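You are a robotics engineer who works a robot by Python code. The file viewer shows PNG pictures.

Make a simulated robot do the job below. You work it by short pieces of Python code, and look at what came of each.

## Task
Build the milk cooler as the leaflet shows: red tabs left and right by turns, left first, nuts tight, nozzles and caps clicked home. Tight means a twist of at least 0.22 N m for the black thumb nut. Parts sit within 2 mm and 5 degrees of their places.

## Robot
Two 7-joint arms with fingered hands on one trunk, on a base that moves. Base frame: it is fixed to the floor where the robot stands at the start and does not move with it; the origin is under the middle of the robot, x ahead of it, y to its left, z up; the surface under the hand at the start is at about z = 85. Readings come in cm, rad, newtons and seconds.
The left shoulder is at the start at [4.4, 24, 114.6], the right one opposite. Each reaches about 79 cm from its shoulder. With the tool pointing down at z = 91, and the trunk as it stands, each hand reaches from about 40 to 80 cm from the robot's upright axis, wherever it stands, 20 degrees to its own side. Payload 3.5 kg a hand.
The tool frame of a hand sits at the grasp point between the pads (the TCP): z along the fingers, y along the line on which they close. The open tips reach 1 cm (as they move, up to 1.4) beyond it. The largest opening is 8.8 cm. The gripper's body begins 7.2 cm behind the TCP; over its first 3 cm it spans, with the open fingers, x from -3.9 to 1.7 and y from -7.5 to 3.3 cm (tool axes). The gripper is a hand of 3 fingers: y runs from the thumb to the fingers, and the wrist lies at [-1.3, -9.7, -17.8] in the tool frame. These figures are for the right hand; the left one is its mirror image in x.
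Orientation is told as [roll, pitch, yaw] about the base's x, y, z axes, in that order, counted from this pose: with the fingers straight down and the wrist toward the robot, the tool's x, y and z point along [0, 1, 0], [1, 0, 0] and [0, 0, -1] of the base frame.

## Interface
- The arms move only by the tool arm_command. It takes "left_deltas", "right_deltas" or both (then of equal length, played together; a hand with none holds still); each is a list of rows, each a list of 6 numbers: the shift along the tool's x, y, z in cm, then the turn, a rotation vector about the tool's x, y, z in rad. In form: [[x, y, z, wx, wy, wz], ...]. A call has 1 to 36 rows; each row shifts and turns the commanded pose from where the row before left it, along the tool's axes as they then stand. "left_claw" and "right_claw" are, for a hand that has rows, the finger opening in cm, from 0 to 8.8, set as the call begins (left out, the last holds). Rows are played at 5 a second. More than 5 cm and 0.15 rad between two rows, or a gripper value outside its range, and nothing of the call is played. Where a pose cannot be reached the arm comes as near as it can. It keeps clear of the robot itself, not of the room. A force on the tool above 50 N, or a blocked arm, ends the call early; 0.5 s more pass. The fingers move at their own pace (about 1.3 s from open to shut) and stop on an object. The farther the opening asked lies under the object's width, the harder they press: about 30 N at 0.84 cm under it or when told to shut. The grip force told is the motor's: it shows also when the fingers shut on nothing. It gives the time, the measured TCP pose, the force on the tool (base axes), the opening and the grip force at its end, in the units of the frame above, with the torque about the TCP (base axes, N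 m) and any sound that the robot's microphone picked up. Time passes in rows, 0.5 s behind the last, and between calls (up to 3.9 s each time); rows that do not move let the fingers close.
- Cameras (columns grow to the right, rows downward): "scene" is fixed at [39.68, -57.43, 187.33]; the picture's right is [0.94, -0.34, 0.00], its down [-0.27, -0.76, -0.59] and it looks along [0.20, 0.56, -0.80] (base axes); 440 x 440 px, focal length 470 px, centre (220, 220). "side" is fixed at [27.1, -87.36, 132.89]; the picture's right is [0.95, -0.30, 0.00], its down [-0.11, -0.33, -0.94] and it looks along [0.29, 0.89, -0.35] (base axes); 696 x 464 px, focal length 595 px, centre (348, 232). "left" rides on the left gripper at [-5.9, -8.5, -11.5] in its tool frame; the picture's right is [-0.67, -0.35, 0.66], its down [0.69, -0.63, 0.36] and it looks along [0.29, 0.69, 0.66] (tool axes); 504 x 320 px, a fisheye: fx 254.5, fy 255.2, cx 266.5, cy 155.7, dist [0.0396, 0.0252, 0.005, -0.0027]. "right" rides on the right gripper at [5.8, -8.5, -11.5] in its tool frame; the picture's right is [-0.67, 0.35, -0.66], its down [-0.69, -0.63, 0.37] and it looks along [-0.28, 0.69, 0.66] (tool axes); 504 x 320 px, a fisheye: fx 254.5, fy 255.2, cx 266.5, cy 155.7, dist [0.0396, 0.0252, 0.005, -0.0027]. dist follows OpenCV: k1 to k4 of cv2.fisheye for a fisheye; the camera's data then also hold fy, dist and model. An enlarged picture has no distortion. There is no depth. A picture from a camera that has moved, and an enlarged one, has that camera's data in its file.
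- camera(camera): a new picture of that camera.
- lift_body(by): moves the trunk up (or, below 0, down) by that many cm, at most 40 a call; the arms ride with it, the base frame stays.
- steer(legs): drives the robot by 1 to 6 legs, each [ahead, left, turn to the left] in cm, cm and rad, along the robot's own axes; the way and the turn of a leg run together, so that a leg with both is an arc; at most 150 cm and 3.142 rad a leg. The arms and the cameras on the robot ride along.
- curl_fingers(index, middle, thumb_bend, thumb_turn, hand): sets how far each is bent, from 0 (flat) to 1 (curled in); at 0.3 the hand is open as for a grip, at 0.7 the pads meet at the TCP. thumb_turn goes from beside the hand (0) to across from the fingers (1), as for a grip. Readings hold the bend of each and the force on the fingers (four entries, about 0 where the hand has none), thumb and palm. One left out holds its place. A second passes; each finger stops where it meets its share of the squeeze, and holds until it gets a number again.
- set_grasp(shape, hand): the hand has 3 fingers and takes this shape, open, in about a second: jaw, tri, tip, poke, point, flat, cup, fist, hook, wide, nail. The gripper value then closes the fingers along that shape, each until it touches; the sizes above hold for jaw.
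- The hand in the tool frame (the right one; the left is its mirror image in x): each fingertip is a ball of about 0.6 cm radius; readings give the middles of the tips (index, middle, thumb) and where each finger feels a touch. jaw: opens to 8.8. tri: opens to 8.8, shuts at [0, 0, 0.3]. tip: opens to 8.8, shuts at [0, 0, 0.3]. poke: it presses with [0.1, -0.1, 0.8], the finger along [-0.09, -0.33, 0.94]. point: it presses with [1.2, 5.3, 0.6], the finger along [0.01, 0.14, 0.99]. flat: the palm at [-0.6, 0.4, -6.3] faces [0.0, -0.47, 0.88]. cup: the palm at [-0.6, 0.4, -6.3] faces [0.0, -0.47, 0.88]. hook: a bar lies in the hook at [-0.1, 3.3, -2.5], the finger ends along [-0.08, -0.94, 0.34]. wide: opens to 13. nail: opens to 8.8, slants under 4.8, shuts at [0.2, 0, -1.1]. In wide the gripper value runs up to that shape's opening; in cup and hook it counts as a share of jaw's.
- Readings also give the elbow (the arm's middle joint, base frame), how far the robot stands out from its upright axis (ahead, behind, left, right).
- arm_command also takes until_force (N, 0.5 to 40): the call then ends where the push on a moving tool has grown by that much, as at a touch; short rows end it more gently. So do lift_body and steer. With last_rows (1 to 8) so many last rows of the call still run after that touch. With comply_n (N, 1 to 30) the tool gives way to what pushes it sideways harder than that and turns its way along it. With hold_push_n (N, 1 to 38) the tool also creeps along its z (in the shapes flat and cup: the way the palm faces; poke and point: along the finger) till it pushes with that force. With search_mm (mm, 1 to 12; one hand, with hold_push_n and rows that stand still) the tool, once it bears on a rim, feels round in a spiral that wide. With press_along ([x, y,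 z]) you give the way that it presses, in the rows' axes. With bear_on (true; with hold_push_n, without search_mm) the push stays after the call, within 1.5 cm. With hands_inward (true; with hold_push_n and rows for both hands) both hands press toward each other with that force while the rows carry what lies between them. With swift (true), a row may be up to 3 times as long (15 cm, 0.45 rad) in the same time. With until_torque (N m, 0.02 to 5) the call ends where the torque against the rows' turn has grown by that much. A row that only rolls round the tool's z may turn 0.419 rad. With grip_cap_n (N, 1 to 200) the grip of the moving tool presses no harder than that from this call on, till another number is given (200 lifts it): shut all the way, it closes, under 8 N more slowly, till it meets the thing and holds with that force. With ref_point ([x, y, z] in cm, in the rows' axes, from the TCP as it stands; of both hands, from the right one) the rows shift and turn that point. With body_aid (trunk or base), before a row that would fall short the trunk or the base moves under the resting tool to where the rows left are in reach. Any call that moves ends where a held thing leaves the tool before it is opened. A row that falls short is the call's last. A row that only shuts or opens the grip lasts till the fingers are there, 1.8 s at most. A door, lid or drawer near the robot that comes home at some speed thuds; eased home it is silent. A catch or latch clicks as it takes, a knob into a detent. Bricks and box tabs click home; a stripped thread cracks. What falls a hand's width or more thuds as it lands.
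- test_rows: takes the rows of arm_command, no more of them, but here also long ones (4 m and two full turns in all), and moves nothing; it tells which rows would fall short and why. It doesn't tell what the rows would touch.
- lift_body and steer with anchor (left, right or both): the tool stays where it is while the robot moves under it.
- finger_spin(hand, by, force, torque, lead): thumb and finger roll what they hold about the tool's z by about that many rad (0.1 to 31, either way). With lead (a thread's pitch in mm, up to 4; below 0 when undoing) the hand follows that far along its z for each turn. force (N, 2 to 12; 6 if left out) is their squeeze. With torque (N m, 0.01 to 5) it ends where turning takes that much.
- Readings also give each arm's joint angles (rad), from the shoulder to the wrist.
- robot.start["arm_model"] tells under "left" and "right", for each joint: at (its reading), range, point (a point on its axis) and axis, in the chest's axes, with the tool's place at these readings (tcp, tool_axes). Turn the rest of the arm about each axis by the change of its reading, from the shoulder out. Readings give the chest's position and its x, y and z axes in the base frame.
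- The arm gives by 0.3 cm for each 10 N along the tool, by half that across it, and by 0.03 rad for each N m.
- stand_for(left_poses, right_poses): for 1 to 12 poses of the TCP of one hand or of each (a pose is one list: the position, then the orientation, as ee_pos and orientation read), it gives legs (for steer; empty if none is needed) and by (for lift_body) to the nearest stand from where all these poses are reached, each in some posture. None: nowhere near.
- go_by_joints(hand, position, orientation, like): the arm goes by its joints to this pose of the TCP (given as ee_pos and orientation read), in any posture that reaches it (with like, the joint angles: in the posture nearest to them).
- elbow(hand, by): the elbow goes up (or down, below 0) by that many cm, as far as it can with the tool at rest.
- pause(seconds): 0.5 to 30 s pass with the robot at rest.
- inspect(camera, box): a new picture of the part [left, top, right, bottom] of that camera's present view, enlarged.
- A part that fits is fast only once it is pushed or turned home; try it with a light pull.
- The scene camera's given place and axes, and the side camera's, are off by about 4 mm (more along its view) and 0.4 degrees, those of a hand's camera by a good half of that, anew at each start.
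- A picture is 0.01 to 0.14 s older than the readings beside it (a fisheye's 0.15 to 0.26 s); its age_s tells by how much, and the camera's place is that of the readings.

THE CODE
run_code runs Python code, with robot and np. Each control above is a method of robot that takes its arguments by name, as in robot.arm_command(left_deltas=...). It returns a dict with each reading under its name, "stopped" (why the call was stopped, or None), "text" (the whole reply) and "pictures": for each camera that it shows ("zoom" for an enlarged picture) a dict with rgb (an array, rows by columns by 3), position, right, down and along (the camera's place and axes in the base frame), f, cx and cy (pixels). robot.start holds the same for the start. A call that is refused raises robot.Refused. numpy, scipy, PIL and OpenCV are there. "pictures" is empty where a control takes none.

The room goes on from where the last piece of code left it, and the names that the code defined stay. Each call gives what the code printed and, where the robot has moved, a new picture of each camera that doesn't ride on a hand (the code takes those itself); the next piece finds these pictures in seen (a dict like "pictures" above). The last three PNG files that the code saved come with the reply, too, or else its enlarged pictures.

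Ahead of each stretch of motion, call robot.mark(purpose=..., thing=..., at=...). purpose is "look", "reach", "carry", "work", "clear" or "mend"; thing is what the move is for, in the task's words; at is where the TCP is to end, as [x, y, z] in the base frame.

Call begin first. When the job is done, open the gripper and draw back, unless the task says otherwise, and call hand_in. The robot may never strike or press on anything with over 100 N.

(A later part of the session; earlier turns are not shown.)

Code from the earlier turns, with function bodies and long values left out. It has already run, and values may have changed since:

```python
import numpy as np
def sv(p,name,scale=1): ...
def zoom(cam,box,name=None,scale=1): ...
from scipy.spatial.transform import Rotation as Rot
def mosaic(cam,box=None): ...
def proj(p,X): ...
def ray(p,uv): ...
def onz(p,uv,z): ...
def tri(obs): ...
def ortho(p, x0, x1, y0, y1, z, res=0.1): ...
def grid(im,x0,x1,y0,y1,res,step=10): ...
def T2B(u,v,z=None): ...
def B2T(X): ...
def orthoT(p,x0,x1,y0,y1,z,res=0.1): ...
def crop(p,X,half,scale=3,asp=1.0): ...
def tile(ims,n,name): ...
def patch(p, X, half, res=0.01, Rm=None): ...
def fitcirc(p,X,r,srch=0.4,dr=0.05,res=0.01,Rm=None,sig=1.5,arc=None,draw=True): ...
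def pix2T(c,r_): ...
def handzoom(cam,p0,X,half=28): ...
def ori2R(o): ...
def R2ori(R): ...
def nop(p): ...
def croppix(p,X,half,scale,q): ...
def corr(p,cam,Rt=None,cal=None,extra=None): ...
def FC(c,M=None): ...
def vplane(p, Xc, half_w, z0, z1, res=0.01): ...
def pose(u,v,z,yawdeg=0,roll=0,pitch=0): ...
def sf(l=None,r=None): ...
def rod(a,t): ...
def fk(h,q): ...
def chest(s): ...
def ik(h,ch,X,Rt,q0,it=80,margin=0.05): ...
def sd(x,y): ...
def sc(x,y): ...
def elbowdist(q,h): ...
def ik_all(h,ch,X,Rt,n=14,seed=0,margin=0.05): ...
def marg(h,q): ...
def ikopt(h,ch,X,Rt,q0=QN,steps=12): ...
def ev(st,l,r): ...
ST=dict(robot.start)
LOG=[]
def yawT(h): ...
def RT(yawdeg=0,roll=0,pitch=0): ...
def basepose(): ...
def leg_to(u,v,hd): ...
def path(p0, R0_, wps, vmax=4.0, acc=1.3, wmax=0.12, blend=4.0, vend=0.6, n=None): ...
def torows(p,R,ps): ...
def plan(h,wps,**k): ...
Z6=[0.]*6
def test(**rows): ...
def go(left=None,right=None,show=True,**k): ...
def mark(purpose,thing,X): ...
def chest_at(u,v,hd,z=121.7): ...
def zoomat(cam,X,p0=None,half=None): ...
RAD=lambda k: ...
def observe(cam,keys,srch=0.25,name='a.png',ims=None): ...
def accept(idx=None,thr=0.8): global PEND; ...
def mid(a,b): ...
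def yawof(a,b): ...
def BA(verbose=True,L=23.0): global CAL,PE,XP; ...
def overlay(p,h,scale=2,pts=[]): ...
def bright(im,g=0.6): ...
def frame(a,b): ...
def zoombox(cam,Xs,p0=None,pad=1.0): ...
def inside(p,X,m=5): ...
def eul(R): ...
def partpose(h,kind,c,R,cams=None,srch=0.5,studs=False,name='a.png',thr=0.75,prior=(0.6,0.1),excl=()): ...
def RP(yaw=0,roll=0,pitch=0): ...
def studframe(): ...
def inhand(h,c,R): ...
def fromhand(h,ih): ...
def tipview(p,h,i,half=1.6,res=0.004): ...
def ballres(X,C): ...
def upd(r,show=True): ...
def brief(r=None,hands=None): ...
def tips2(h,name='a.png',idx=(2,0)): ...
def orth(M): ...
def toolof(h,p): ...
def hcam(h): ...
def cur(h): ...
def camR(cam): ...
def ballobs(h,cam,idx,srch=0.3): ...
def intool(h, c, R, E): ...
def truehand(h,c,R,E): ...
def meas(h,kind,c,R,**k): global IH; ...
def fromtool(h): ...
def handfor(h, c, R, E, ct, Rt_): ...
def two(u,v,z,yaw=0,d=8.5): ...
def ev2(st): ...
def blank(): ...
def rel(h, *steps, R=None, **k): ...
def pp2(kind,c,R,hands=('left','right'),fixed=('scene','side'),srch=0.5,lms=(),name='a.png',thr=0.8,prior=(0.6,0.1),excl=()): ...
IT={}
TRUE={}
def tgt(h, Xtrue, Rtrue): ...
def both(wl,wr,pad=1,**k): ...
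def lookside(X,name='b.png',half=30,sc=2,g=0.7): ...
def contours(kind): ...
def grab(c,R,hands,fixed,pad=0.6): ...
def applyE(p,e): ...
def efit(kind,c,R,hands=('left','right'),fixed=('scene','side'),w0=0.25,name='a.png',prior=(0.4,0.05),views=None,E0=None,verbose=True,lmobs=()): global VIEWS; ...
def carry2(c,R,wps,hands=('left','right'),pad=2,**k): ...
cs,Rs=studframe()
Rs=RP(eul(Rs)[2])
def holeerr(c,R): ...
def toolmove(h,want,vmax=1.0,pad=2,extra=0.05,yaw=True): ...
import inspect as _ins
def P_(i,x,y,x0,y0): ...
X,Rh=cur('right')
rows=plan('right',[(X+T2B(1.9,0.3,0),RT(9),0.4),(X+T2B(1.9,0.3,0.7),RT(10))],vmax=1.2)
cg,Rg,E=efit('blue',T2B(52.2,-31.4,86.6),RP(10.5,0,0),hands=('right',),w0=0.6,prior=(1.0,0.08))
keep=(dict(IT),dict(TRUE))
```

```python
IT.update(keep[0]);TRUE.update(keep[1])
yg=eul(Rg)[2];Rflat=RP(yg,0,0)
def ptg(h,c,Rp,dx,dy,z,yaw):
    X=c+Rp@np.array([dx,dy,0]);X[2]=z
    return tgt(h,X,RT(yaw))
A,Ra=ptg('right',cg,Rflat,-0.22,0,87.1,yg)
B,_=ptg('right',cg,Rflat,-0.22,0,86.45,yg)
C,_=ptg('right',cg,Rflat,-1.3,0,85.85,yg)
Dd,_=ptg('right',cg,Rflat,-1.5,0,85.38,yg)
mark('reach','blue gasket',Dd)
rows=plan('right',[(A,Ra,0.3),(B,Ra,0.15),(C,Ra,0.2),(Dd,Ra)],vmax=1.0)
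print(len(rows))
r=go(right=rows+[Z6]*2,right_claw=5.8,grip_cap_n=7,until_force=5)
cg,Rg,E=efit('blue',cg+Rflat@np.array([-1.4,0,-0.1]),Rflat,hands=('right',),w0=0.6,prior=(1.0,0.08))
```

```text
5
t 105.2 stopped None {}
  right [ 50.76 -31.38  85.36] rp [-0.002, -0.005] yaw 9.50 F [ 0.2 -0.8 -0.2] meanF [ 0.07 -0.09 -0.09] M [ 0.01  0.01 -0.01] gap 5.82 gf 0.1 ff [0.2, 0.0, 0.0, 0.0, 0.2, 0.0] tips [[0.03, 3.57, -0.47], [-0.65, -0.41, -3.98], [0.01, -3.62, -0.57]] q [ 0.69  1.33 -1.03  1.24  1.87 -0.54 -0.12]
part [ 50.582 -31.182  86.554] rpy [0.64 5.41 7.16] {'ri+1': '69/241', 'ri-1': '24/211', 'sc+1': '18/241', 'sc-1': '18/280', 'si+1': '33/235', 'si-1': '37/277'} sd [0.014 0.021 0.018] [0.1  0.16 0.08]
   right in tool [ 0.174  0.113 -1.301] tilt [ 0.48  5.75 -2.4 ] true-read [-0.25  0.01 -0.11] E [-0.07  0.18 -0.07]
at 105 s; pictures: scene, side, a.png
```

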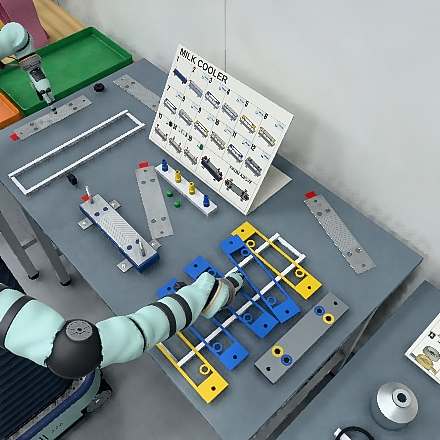

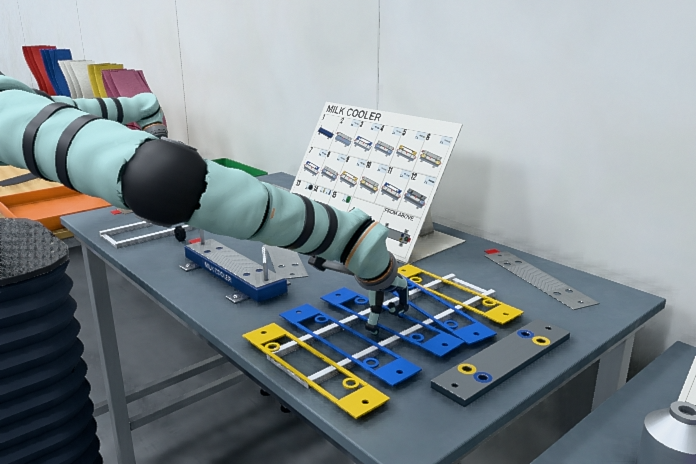

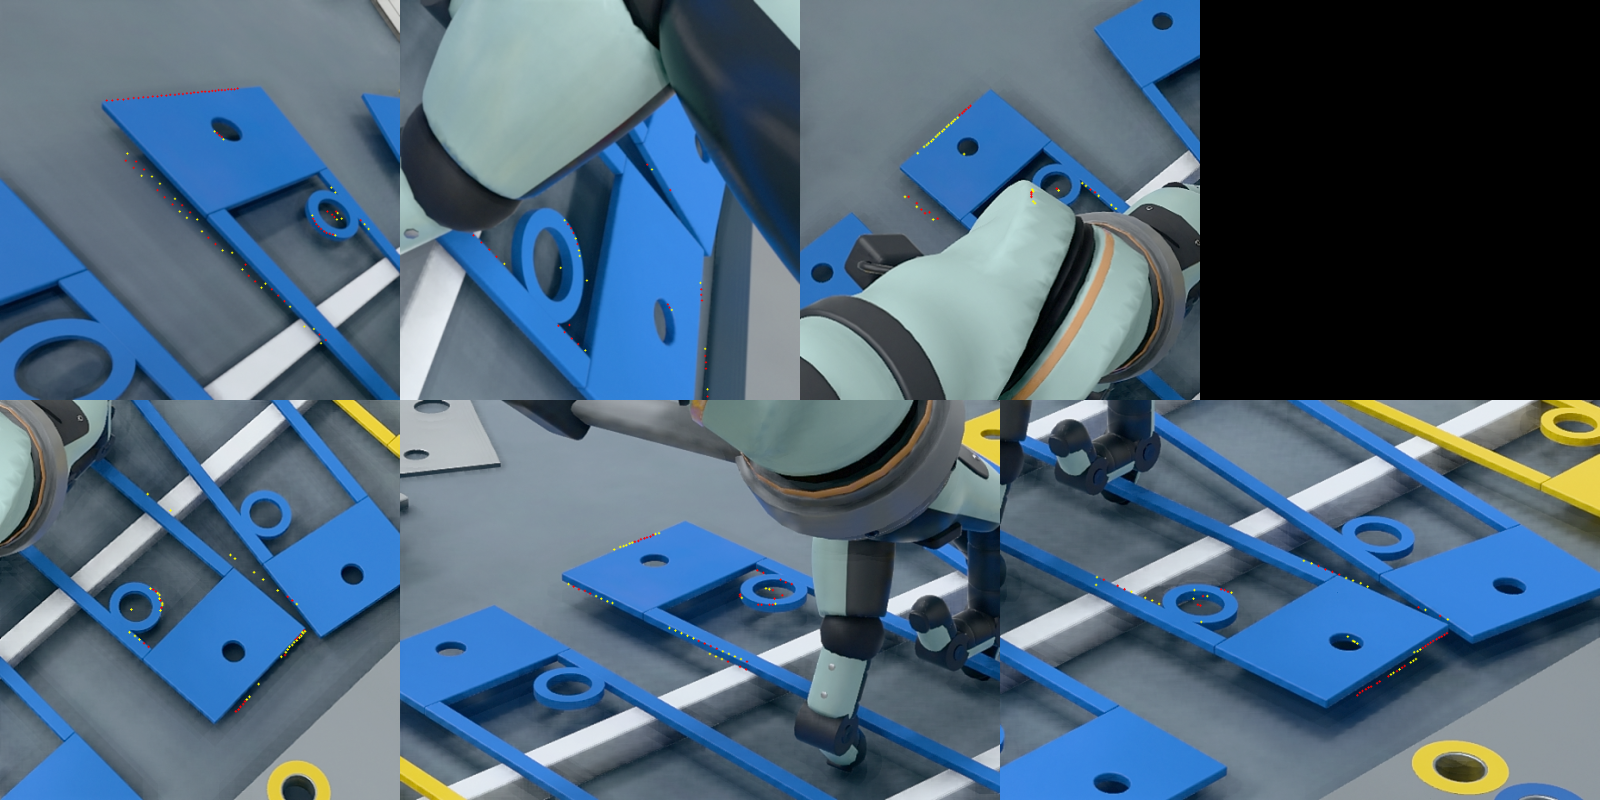

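```python
src=_ins.getsource(efit).replace("global VIEWS","global VIEWS,INL").replace("    Ed={h:Es[j]","    INL=sum(int(v.split('/')[0]) for v in inl.values())\n    Ed={h:Es[j]")
EFIT_SRC=src
exec(src,globals())
def mfit(kind,c,R,hands,yaws=(0,),rolls=(0,),pitches=(0,),offs=((0,0,0),),w0=0.45,good=750,**k):
    views=None;best=None
    for o in offs:
      for y in yaws:
        for ro in rolls:
          for p in pitches:
            R_=R@Rot.from_euler('xyz',[ro,p,y],degrees=True).as_matrix()
            try: c2,R2,E=efit(kind,c+R@np.array(o,float),R_,hands=hands,w0=w0,prior=(0.8,0.08),views=views,name=None,verbose=False,**k)
            except np.linalg.LinAlgError: views=VIEWS;continue
            views=VIEWS
            if best is None or INL>best[0]: best=(INL,c2,R2)
            if INL>good: break
          if best[0]>good: break
        if best[0]>good: break
      if best[0]>good: break
    return efit(kind,best[1],best[2],hands=hands,w0=0.15,views=views,**k)
import time as _t
t0=_t.time()
cg,Rg,E=mfit('blue',T2B(50.7,-31.3,86.52),RP(10,0,0),('right',),yaws=(0,2,4,-2))
print(_t.time()-t0)
```

```text
part [ 50.637 -31.065  86.518] rpy [0.02 4.72 6.81] {'ri+1': '63/242', 'ri-1': '19/215', 'sc+1': '27/240', 'sc-1': '32/279', 'si+1': '37/235', 'si-1': '70/276'} sd [0.013 0.018 0.016] [0.09 0.15 0.07]
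   right in tool [ 0.378  0.173 -1.164] tilt [-0.13  5.07 -2.74] true-read [-0.22 -0.08 -0.01] E [-0.04  0.08  0.02]
9.087116718292236
at 105 s; pictures: a.png
```

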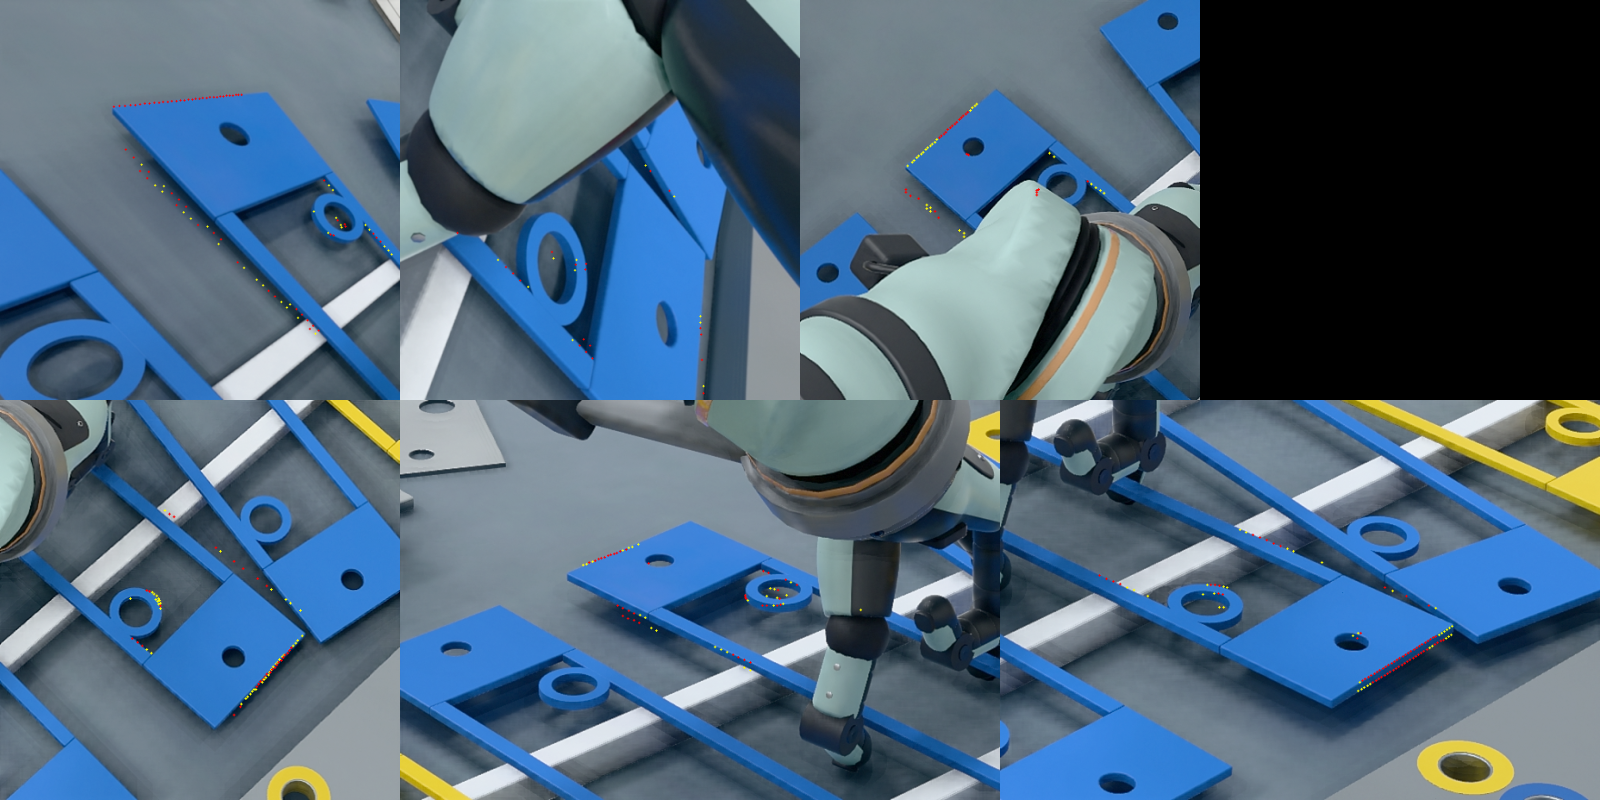

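```python
V=VIEWS
for nm,obs in dict(NL=[P_(0,111,108,0,0),P_(4,567,574,400,400),P_(2,906,168,800,0)],FL=[P_(0,269,93,0,0),P_(4,691,521,400,400),P_(2,996,90,800,0)],
   NR=[P_(5,1332,699,1000,400),P_(3,216,725,0,400)],FR=[P_(5,1453,625,1000,400),P_(3,303,632,0,400)],HL=[P_(0,234,133,0,0),P_(2,973,146,800,0),P_(4,659,560,400,400)],HR=[P_(1,665,323,400,0),P_(3,233,656,0,400),P_(5,1351,642,1000,400)]).items():
    X,e=tri(obs);print(nm,B2T(X).round(2),np.round(e,2))
```

```text
NL [ 47.07 -18.35  86.53] [0.05 0.03 0.03]
FL [ 52.82 -18.06  86.57] [0.08 0.04 0.05]
NR [ 48.59 -44.1   86.49] [0.01 0.01]
FR [ 54.27 -43.77  86.46] [0.04 0.04]
HL [ 50.06 -19.57  86.52] [0.07 0.04 0.03]
HR [ 51.23 -42.53  86.53] [0.06 0.05 0.02]
at 105 s; pictures: none, as the robot has not moved
```

```python
cg,Rg,E=mfit('blue',T2B(50.65,-31.05,86.52),RP(2.9,0,0),('right',),w0=0.3)
yg=eul(Rg)[2];Rflat=RP(yg,0,0)
A,Ra=ptg('right',cg,Rflat,0,0,85.3,yg)
mark('reach','blue gasket',A)
r=go(right=plan('right',[(A,Ra)],vmax=1.0)+[Z6],show=False)
r=go(right=rel('right',(0,0,-0.15),vmax=0.5)+[Z6]*2,right_claw=4.0,grip_cap_n=7)
cg,Rg,E=mfit('blue',cg+[0,0,0.2],Rflat,('right',),yaws=(0,-3,3),pitches=(0,-8,8),rolls=(0,-3,3))
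```

```text
part [ 50.682 -31.048  86.519] rpy [-0.04  0.12  2.99] {'ri+1': '205/240', 'ri-1': '169/199', 'sc+1': '153/240', 'sc-1': '153/278', 'si+1': '178/236', 'si-1': '258/279'} sd [0.005 0.008 0.008] [0.04 0.08 0.03]
   right in tool [ 0.368  0.141 -1.157] tilt [-0.14  0.46 -6.6 ] true-read [-0.15 -0.05  0.  ] E [0.03 0.12 0.03]
t 107.0 stopped None {'right_touch': [[-0.03, 2.58, -1.76], [-0.9, 2.47, -1.91], None]}
  right [ 50.74 -31.17  85.18] rp [-0.004, 0.003] yaw 2.68 F [ 0.4 -0.1  0. ] meanF [0.31 0.02 0.16] M [-0.01  0.01 -0.01] gap 4.04 gf 5.9 ff [1.1, 1.1, 0.1, 0.0, 0.2, 0.0] tips [[0.1, 2.46, -1.11], [-0.66, -0.41, -4.18], [-0.01, -2.58, -1.17]] q [ 0.75  1.35 -1.13  1.3   1.62 -0.49  0.24]
part [ 50.466 -31.23   87.265] rpy [6.45 2.41 7.01] {'ri+1': '12/239', 'ri-1': '89/234', 'sc+1': '145/239', 'sc-1': '188/241', 'si+1': '164/238', 'si-1': '244/278'} sd [0.005 0.008 0.007] [0.06 0.09 0.04]
   right in tool [ 1.000e-03 -2.890e-01 -2.119e+00] tilt [6.6  2.27 4.34] true-read [ 0.01 -0.06 -0.03] E [0.01 0.   0.09]
at 107 s; pictures: scene, side, a.png
```

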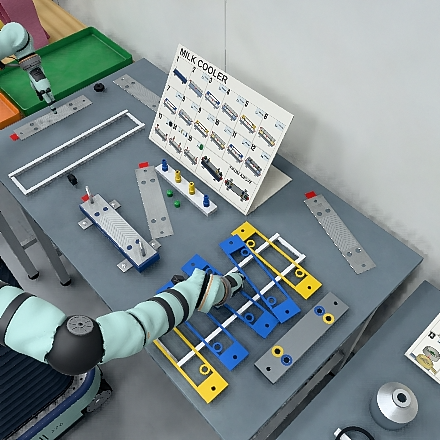

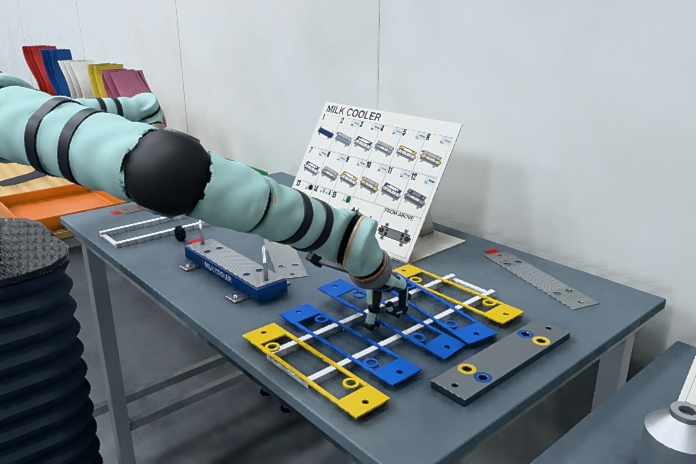

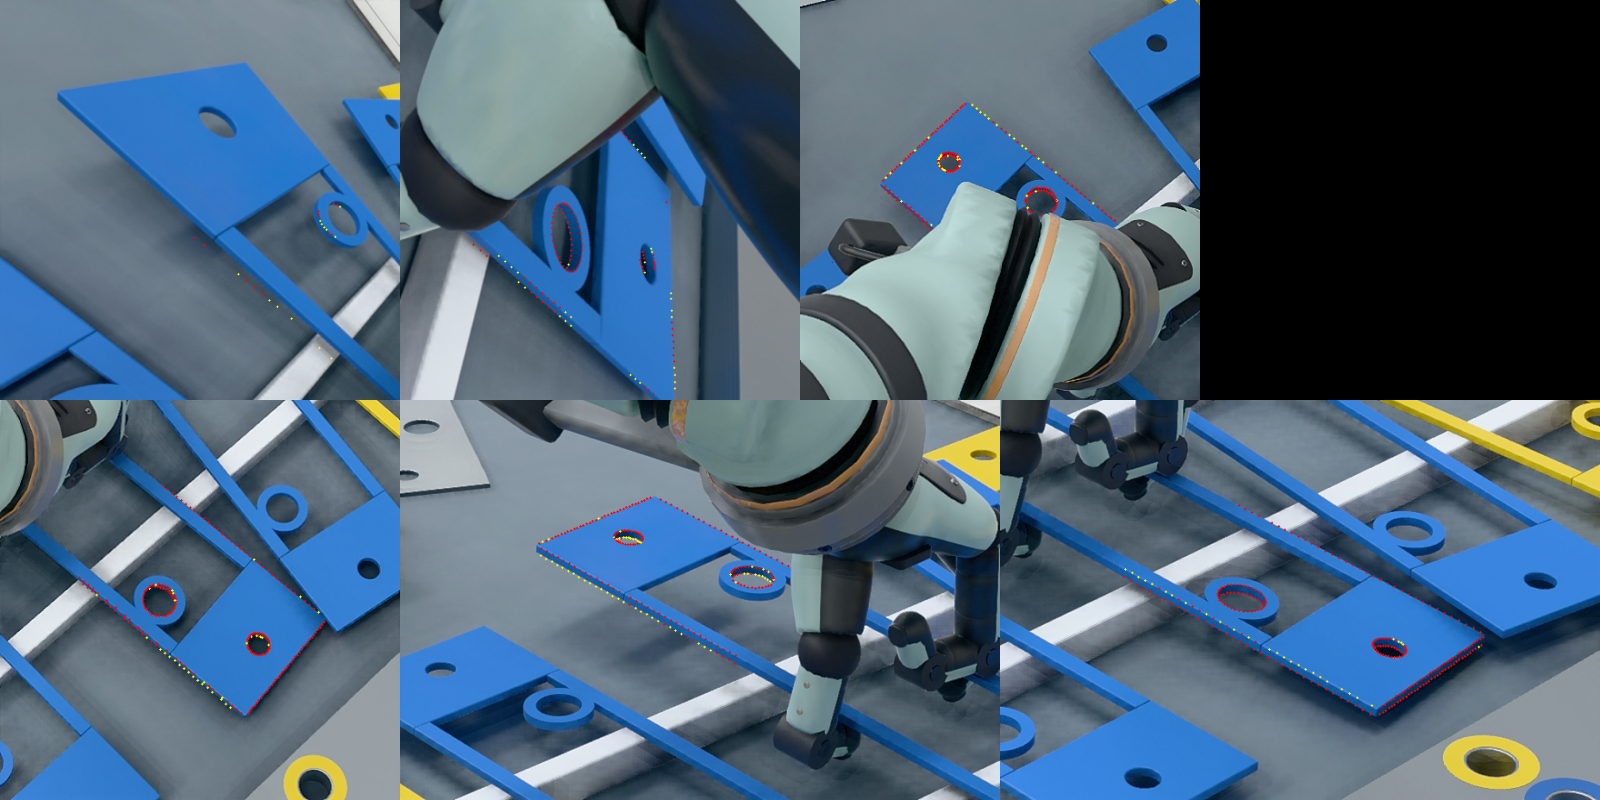

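```python
mark('carry','blue gasket',cs+[0,0,-5])
r=go(right=rel('right',(0,0,2.0),vmax=1.5)+[Z6]*2,right_claw=3.2,grip_cap_n=7)
cg,Rg,E=mfit('blue',cg+[0,0,2.0],Rg,('right',),yaws=(0,3,-3),rolls=(0,3,6,10))
```

```text
t 108.5 stopped None {'right_touch': [[-0.1, 2.82, -1.87], [-0.85, 2.37, -1.97], [-0.14, -3.07, -2.32]]}
  right [ 50.71 -31.02  86.95] rp [-0.004, 0.003] yaw 2.68 F [-0.  -0.1 -0.1] meanF [ 0.11  0.04 -0.02] M [-0.    0.02  0.  ] gap 2.65 gf 1.3 ff [1.5, 0.9, 0.0, 0.0, 0.8, 0.1] tips [[0.09, 1.97, -1.1], [-0.71, -0.32, -4.32], [0.12, -1.89, -1.06]] q [ 0.78  1.39 -1.16  1.34  1.64 -0.51  0.27]
part [ 50.556 -31.257  89.344] rpy [17.45  2.13  7.  ] {'ri+1': '144/233', 'ri-1': '180/229', 'sc+1': '149/239', 'sc-1': '188/241', 'si+1': '107/239', 'si-1': '251/279'} sd [0.005 0.009 0.008] [0.06 0.08 0.04]
   right in tool [-0.25  -0.093 -2.253] tilt [17.66  1.93  4.3 ] true-read [-0.08  0.01  0.14] E [-0.04 -0.02 -0.03]
at 108 s; pictures: scene, side, a.png
```

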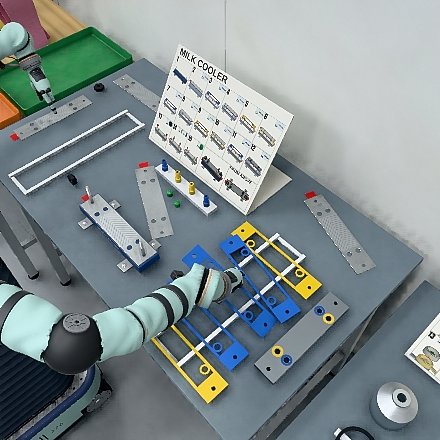

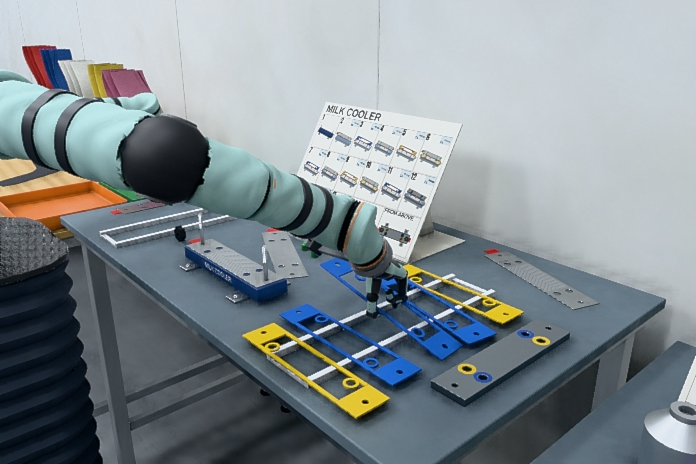

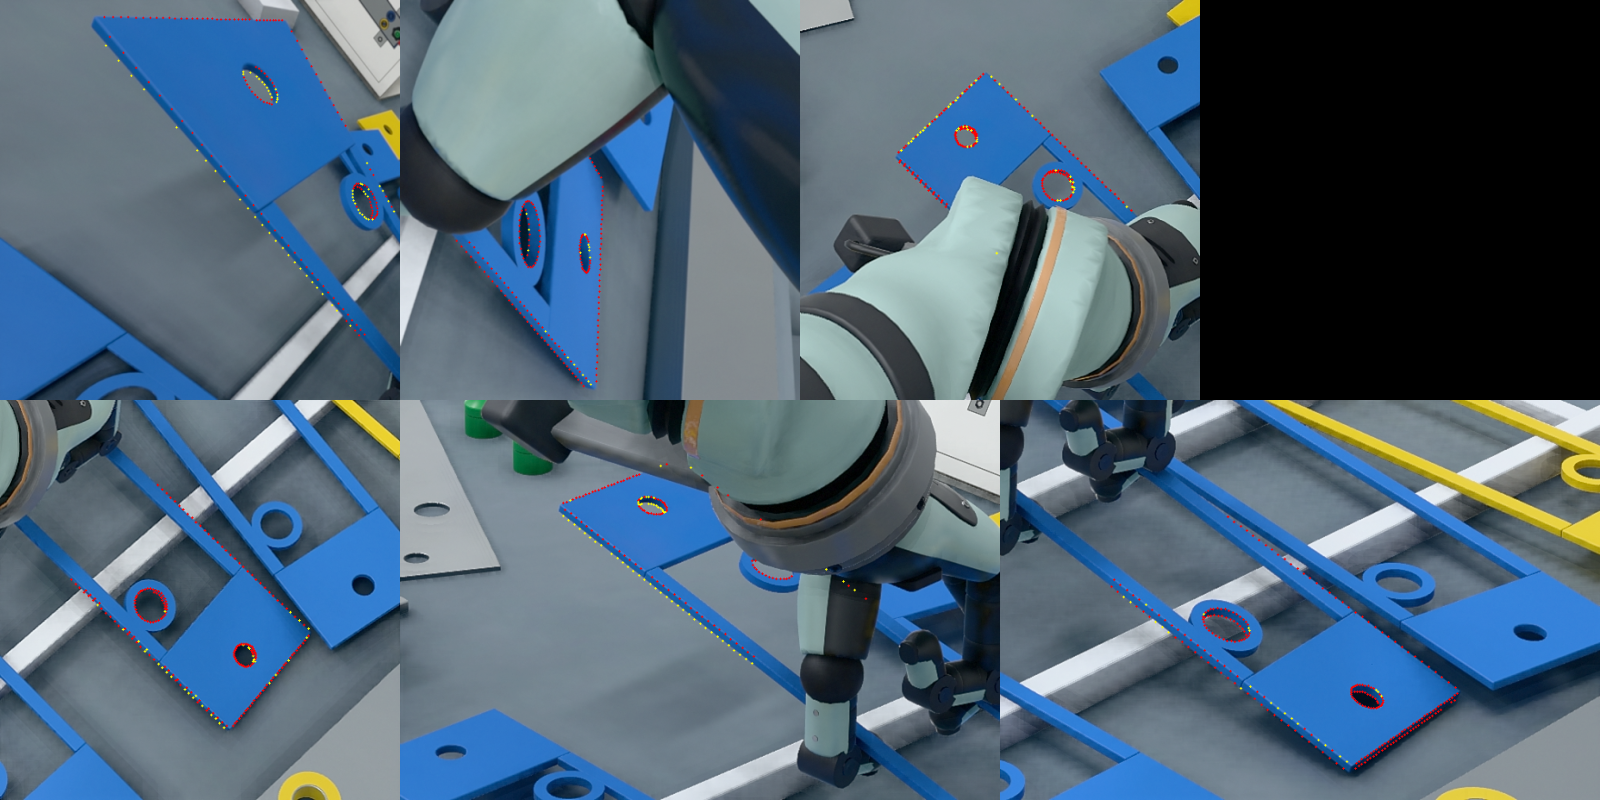

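```python
print(ST['right_bend'])
rows,(ce,Re)=carry2(cg,Rg,[(cg+[0,0,3.0],RP(4,0,0))],hands=('right',),vmax=2.0,acc=0.8)
print(len(rows['right']));test(**rows)
r=go(**rows,right_claw=2.5,grip_cap_n=6)
cg,Rg,E=mfit('blue',ce,Re,('right',),yaws=(0,3,-3),rolls=(0,3,6,10,-3))
```

```text
[0.7, 0.96, 0.5, 1.0]
7
test: every row is in reach
t 110.3 stopped None {'right_touch': [[-0.08, 2.79, -1.9], None, [-0.07, -3.0, -2.33]]}
  right [ 50.77 -31.83  90.24] rp [-0.306, -0.057] yaw 0.34 F [-0.   0.2 -0.4] meanF [-0.1   0.27  0.19] M [-0.01  0.02  0.  ] gap 2.55 gf 1.0 ff [1.2, 0.4, 0.0, 0.0, 1.1, 0.0] tips [[0.07, 1.91, -1.04], [-0.76, -0.3, -4.22], [0.07, -1.82, -1.2]] q [ 0.78  1.44 -1.12  1.58  0.92 -0.75  0.96]
part [ 50.486 -31.238  92.437] rpy [ 7.11 -1.05  2.68] {'ri+1': '106/188', 'ri-1': '140/226', 'sc+1': '88/239', 'sc-1': '155/240', 'si+1': '84/237', 'si-1': '212/279'} sd [0.006 0.009 0.009] [0.06 0.1  0.04]
   right in tool [-0.243 -0.081 -2.228] tilt [24.8   1.35  2.71] true-read [-0.08  0.16  0.01] E [-0.07  0.09  0.04]
at 110 s; pictures: scene, side, a.png
```

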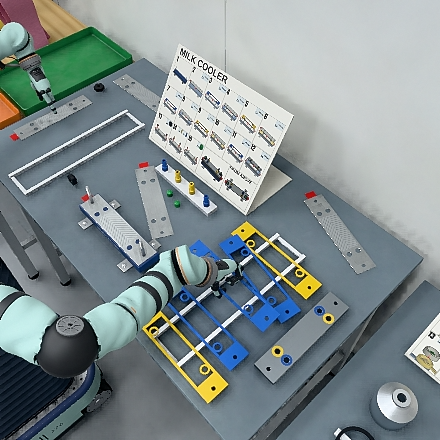

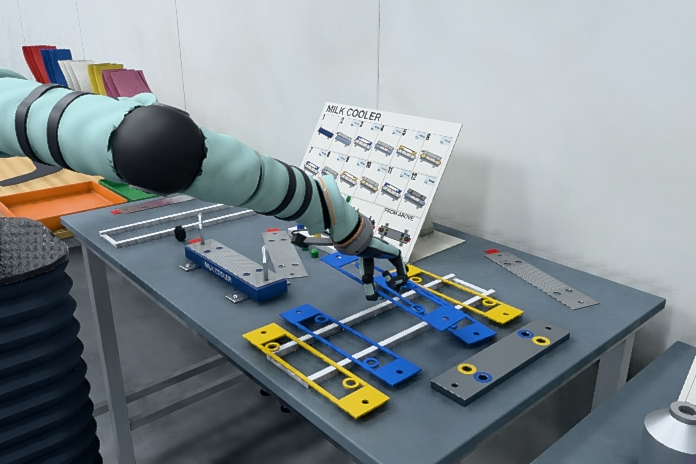

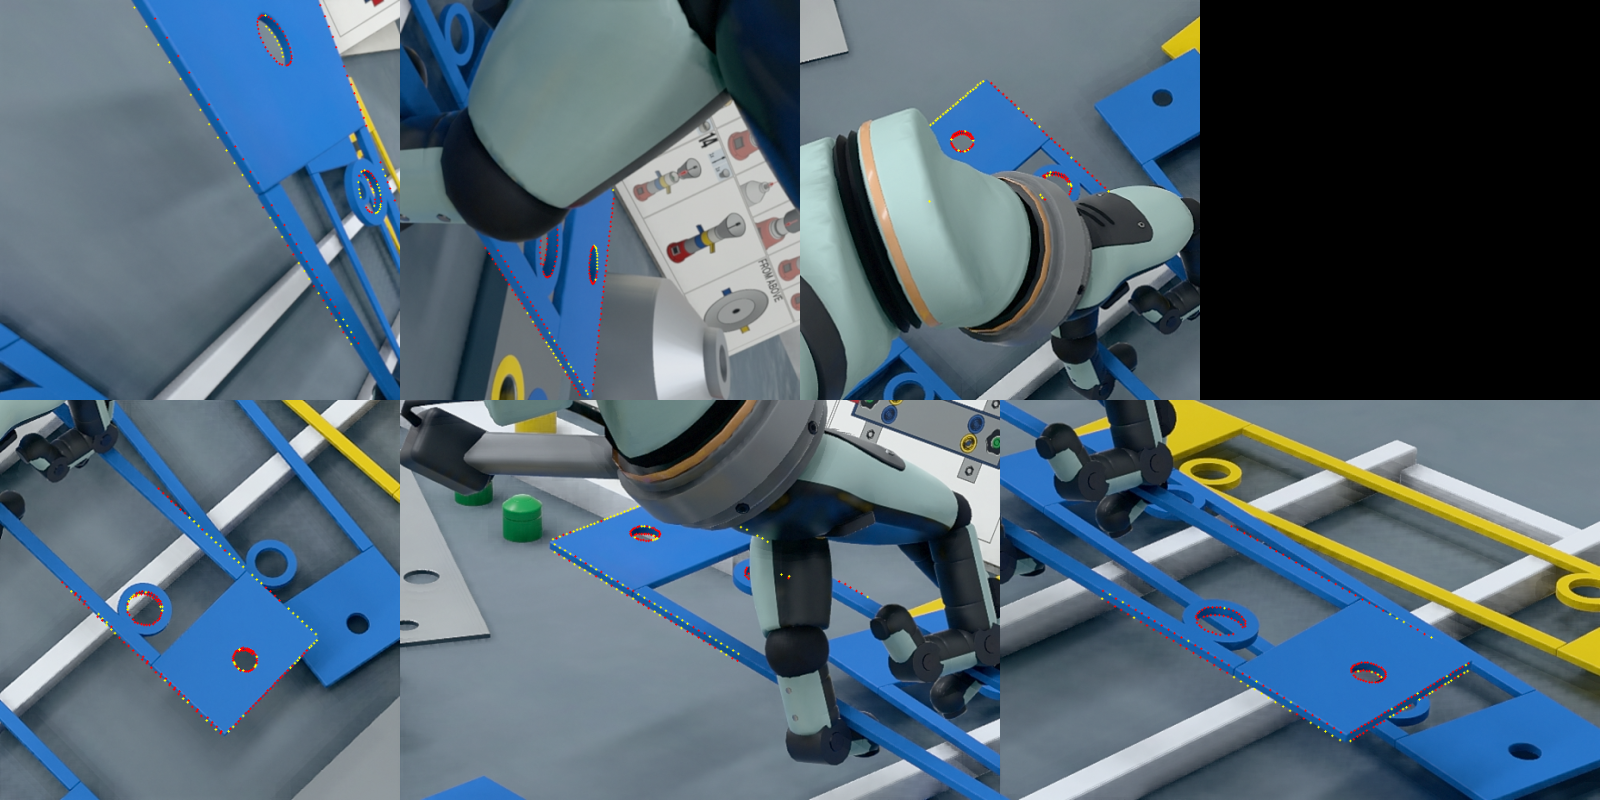

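```python
rows,(ce,Re)=carry2(cg,Rg,[(cg+[0,0,0.8],RP(2,0,0))],hands=('right',),vmax=2.0,acc=0.8)
print(len(rows['right']));test(**rows)
r=go(**rows,right_claw=1.6,grip_cap_n=6)
cg,Rg,E=mfit('blue',ce,Re,('right',),yaws=(0,3,-3),rolls=(0,3,6,10,-3))
```

```text
5
test: every row is in reach
t 111.5 stopped None {'right_touch': [[-0.11, 2.85, -1.9], [-0.52, 2.32, -1.96], [-0.09, -2.97, -2.28]]}
  right [ 50.83 -31.92  90.99] rp [-0.428, -0.039] yaw 0.05 F [ 0.   0.5 -0.2] meanF [-0.2  -0.09 -0.31] M [ 0.04  0.04 -0.03] gap 2.31 gf 3.5 ff [3.0, 0.6, 0.0, 0.1, 3.4, 0.0] tips [[0.25, 1.67, -1.07], [-0.63, -0.16, -4.64], [0.1, -1.67, -1.14]] q [ 0.8   1.42 -1.11  1.62  0.86 -0.92  1.02]
part [ 50.658 -31.288  93.059] rpy [11.29 -1.    1.12] {'ri+1': '58/105', 'ri-1': '13/217', 'sc+1': '45/238', 'sc-1': '163/240', 'si+1': '19/239', 'si-1': '138/280'} sd [0.008 0.011 0.013] [0.09 0.14 0.06]
   right in tool [-0.268 -0.186 -2.265] tilt [35.86  0.67  1.47] true-read [ 0.1  -0.07 -0.09] E [0.1  0.12 0.  ]
at 111 s; pictures: scene, side, a.png
```

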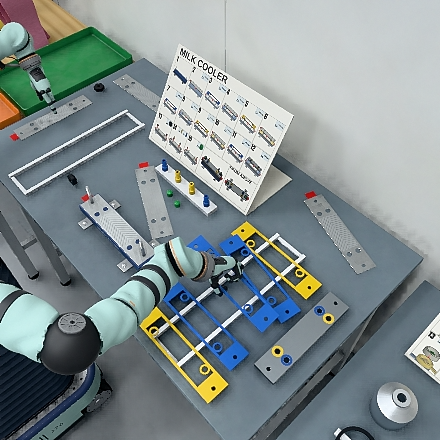

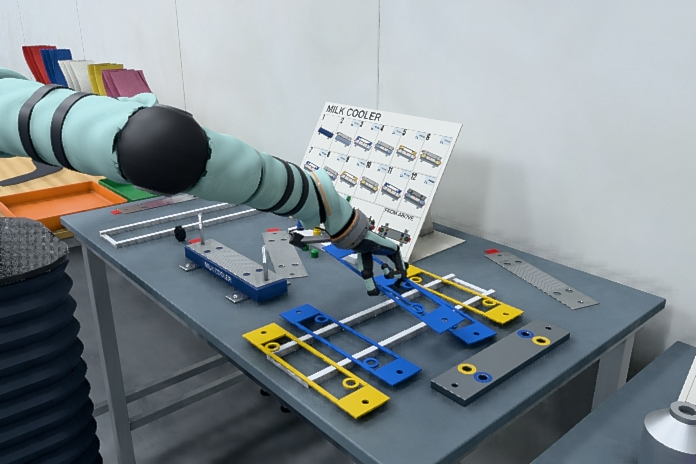

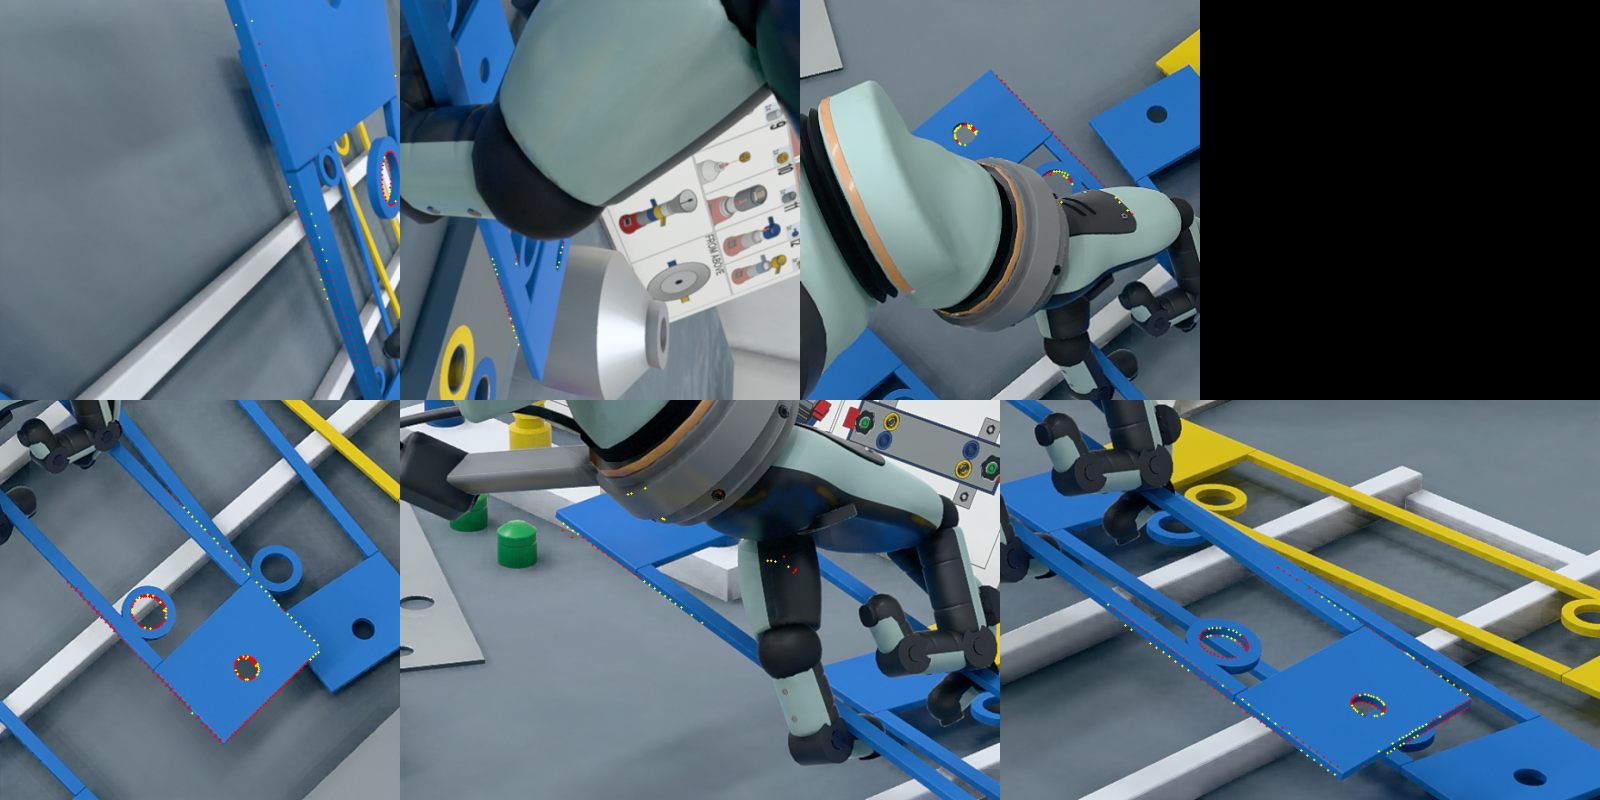

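```python
for i in range(2):
    cg,Rg,E=mfit('blue',cg,Rg,('right',),rolls=(0,2,4,6,9),good=600)
brief()
```

```text
part [ 50.601 -31.312  93.211] rpy [12.28 -1.2   1.43] {'ri+1': '21/122', 'ri-1': '13/217', 'sc+1': '114/239', 'sc-1': '182/239', 'si+1': '61/238', 'si-1': '224/280'} sd [0.006 0.009 0.009] [0.07 0.12 0.05]
   right in tool [-0.258 -0.12  -2.458] tilt [36.89  0.36  1.68] true-read [-0.02 -0.18 -0.12] E [-0.02  0.01 -0.02]
part [ 50.603 -31.312  93.209] rpy [12.26 -1.1   1.44] {'ri+1': '26/119', 'ri-1': '17/217', 'sc+1': '114/239', 'sc-1': '180/239', 'si+1': '63/238', 'si-1': '222/280'} sd [0.006 0.009 0.009] [0.07 0.12 0.05]
   right in tool [-0.249 -0.072 -2.466] tilt [36.86  0.44  1.74] true-read [-0.06 -0.19 -0.12] E [-0.06 -0.   -0.03]
t 111.5 stopped None {}
  right [ 50.83 -31.92  90.99] rp [-0.428, -0.039] yaw 0.05 F [ 0.   0.5 -0.2] meanF [-0.2  -0.09 -0.31] M [ 0.04  0.04 -0.03] gap 2.31 gf 3.5 ff [3.0, 0.6, 0.0, 0.1, 3.4, 0.0] tips [[0.25, 1.67, -1.07], [-0.63, -0.16, -4.64], [0.1, -1.67, -1.14]] q [ 0.8   1.42 -1.11  1.62  0.86 -0.92  1.02]
at 111 s; pictures: a.png
```

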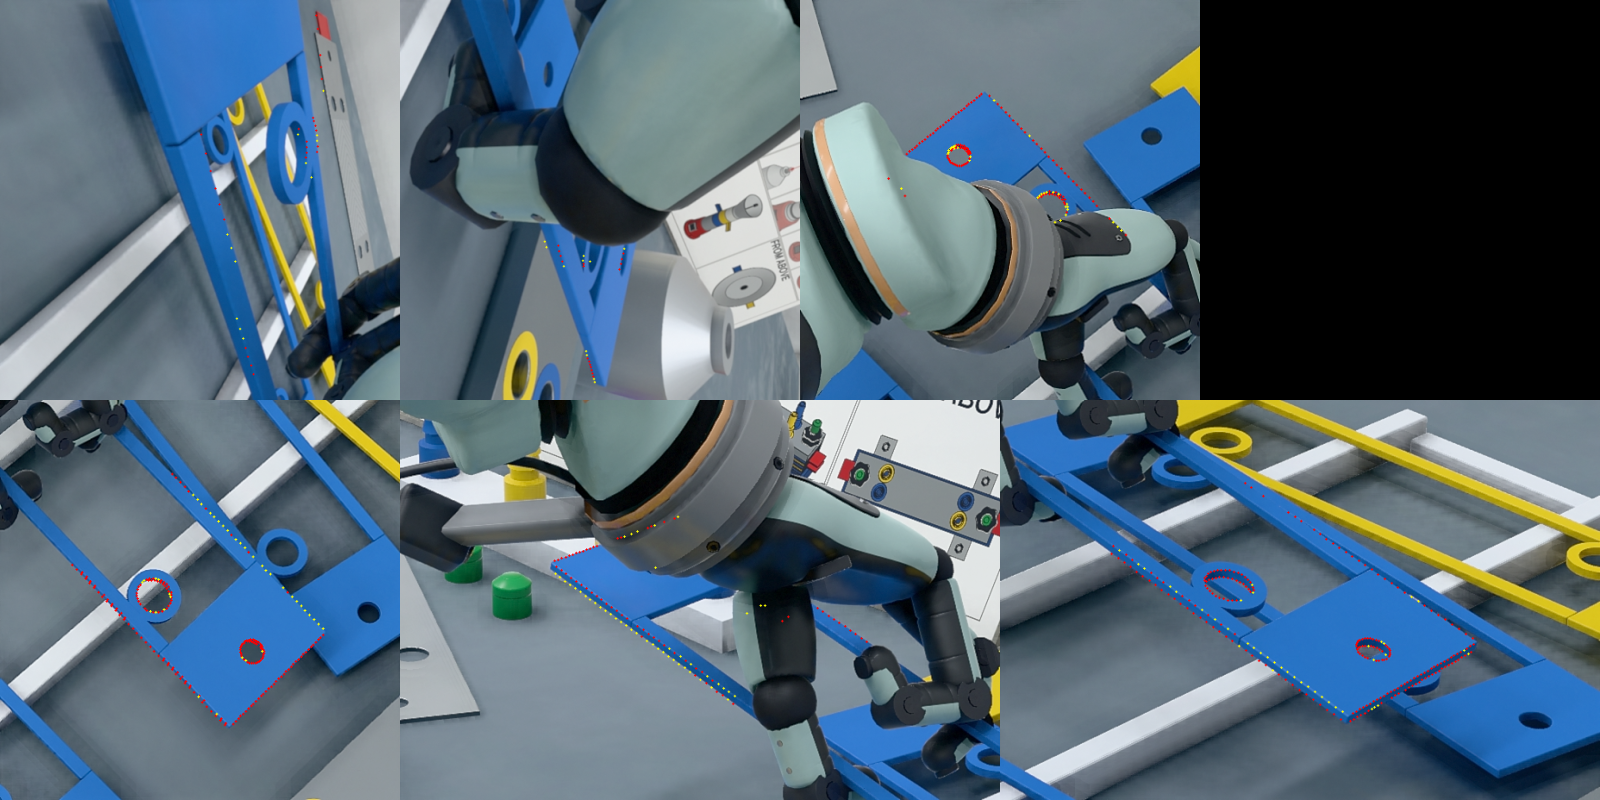

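```python
upd(robot.pause(seconds=1.0))
cg,Rg,E=mfit('blue',cg,Rg,('right',),rolls=(0,2,4,6,9),good=600)
```

```text
t 112.5 stopped None {'right_touch': [[-0.09, 2.77, -1.99], [-0.66, 2.27, -1.97], [-0.1, -3.04, -2.27]]}
  right [ 50.86 -31.9   91.  ] rp [-0.428, -0.039] yaw 0.05 F [ 0.  -0.2 -1. ] meanF [ 0.16 -0.08 -0.21] M [-0.02  0.03  0.01] gap 2.32 gf 4.6 ff [2.9, 0.7, 0.0, 0.1, 3.5, 0.1] tips [[0.25, 1.67, -1.07], [-0.71, -0.2, -4.57], [0.1, -1.67, -1.14]] q [ 0.8   1.42 -1.11  1.62  0.86 -0.92  1.02]
part [ 50.64  -31.28   93.293] rpy [12.13 -1.53  1.4 ] {'ri+1': '87/122', 'ri-1': '112/217', 'sc+1': '77/238', 'sc-1': '161/239', 'si+1': '39/239', 'si-1': '185/280'} sd [0.007 0.01  0.011] [0.06 0.1  0.05]
   right in tool [-0.323 -0.059 -2.313] tilt [36.78  0.1   1.51] true-read [-0.07 -0.04  0.06] E [-0.07  0.15  0.14]
at 112 s; pictures: scene, side, a.png
```

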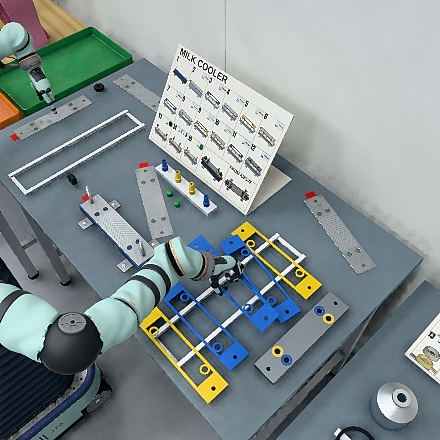

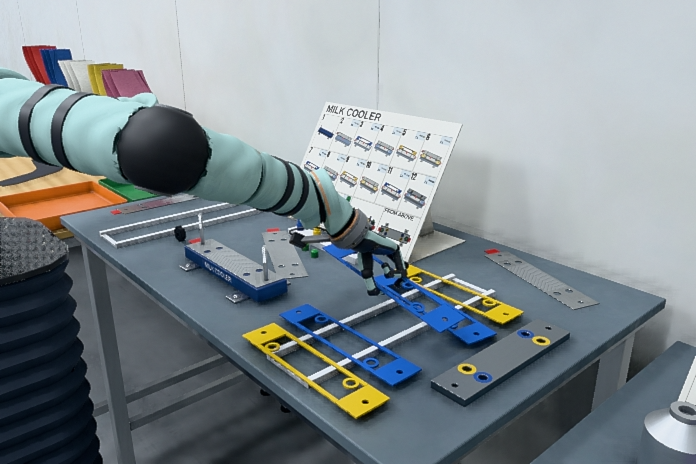

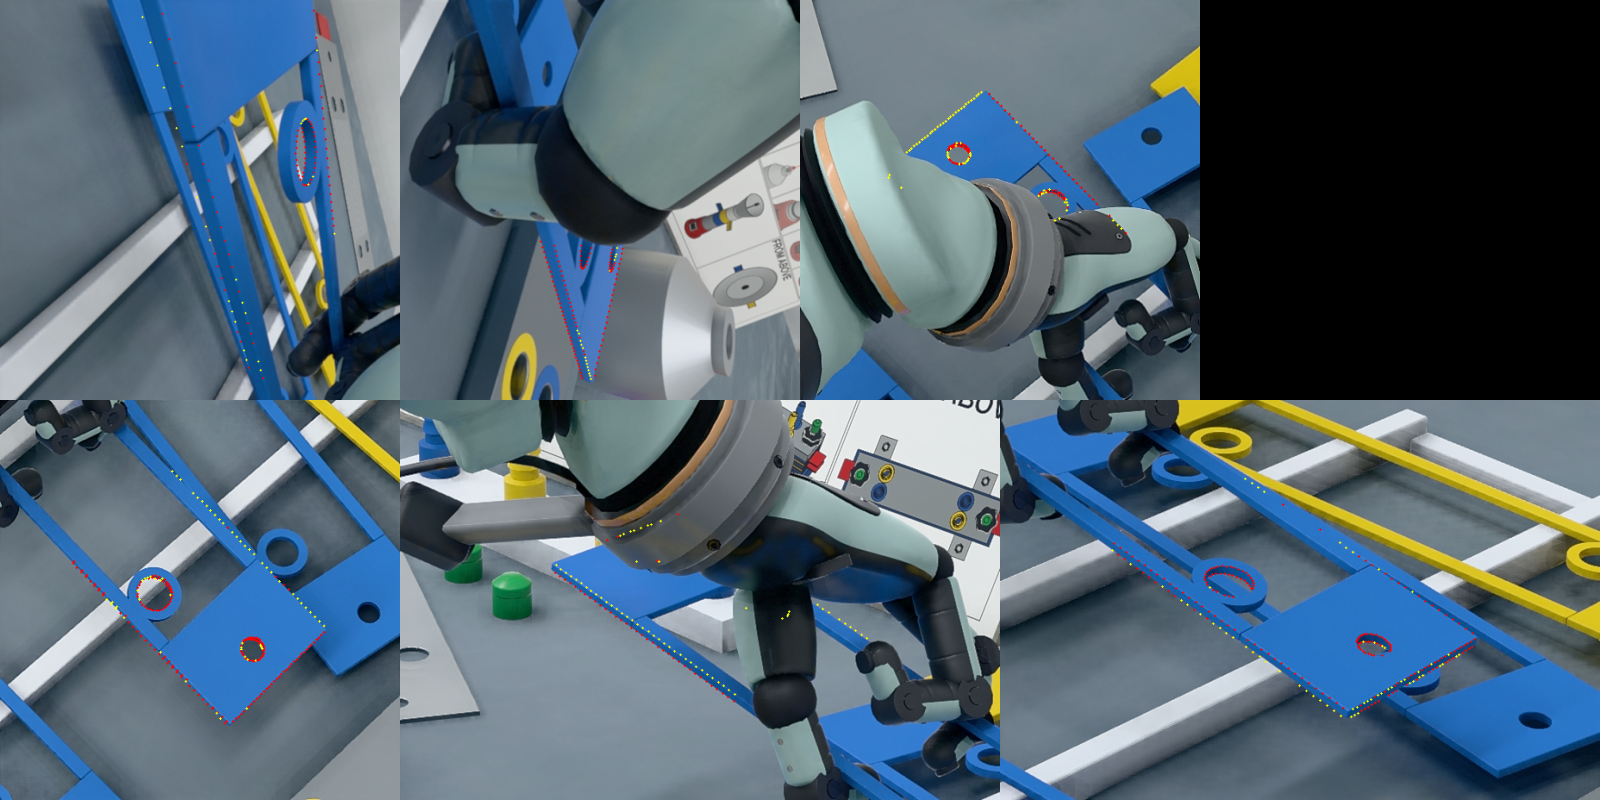

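```python
hov=cs+[0,0,1.2]
print(B2T(cs))
rows,(ce,Re)=carry2(cg,Rg,[(T2B(48.5,-27,99.0),Rs,3.0),(cs+T2B(0,-3.5,0)+[0,0,4.2],Rs,2.0),(hov,Rs)],hands=('right',),vmax=2.6,acc=0.6,pad=4)
print(len(rows['right']));test(**rows)
```

```text
[42.04145179  2.09807496 94.77211534]
23
test: every row is in reach
at 112 s; pictures: scene, side
```

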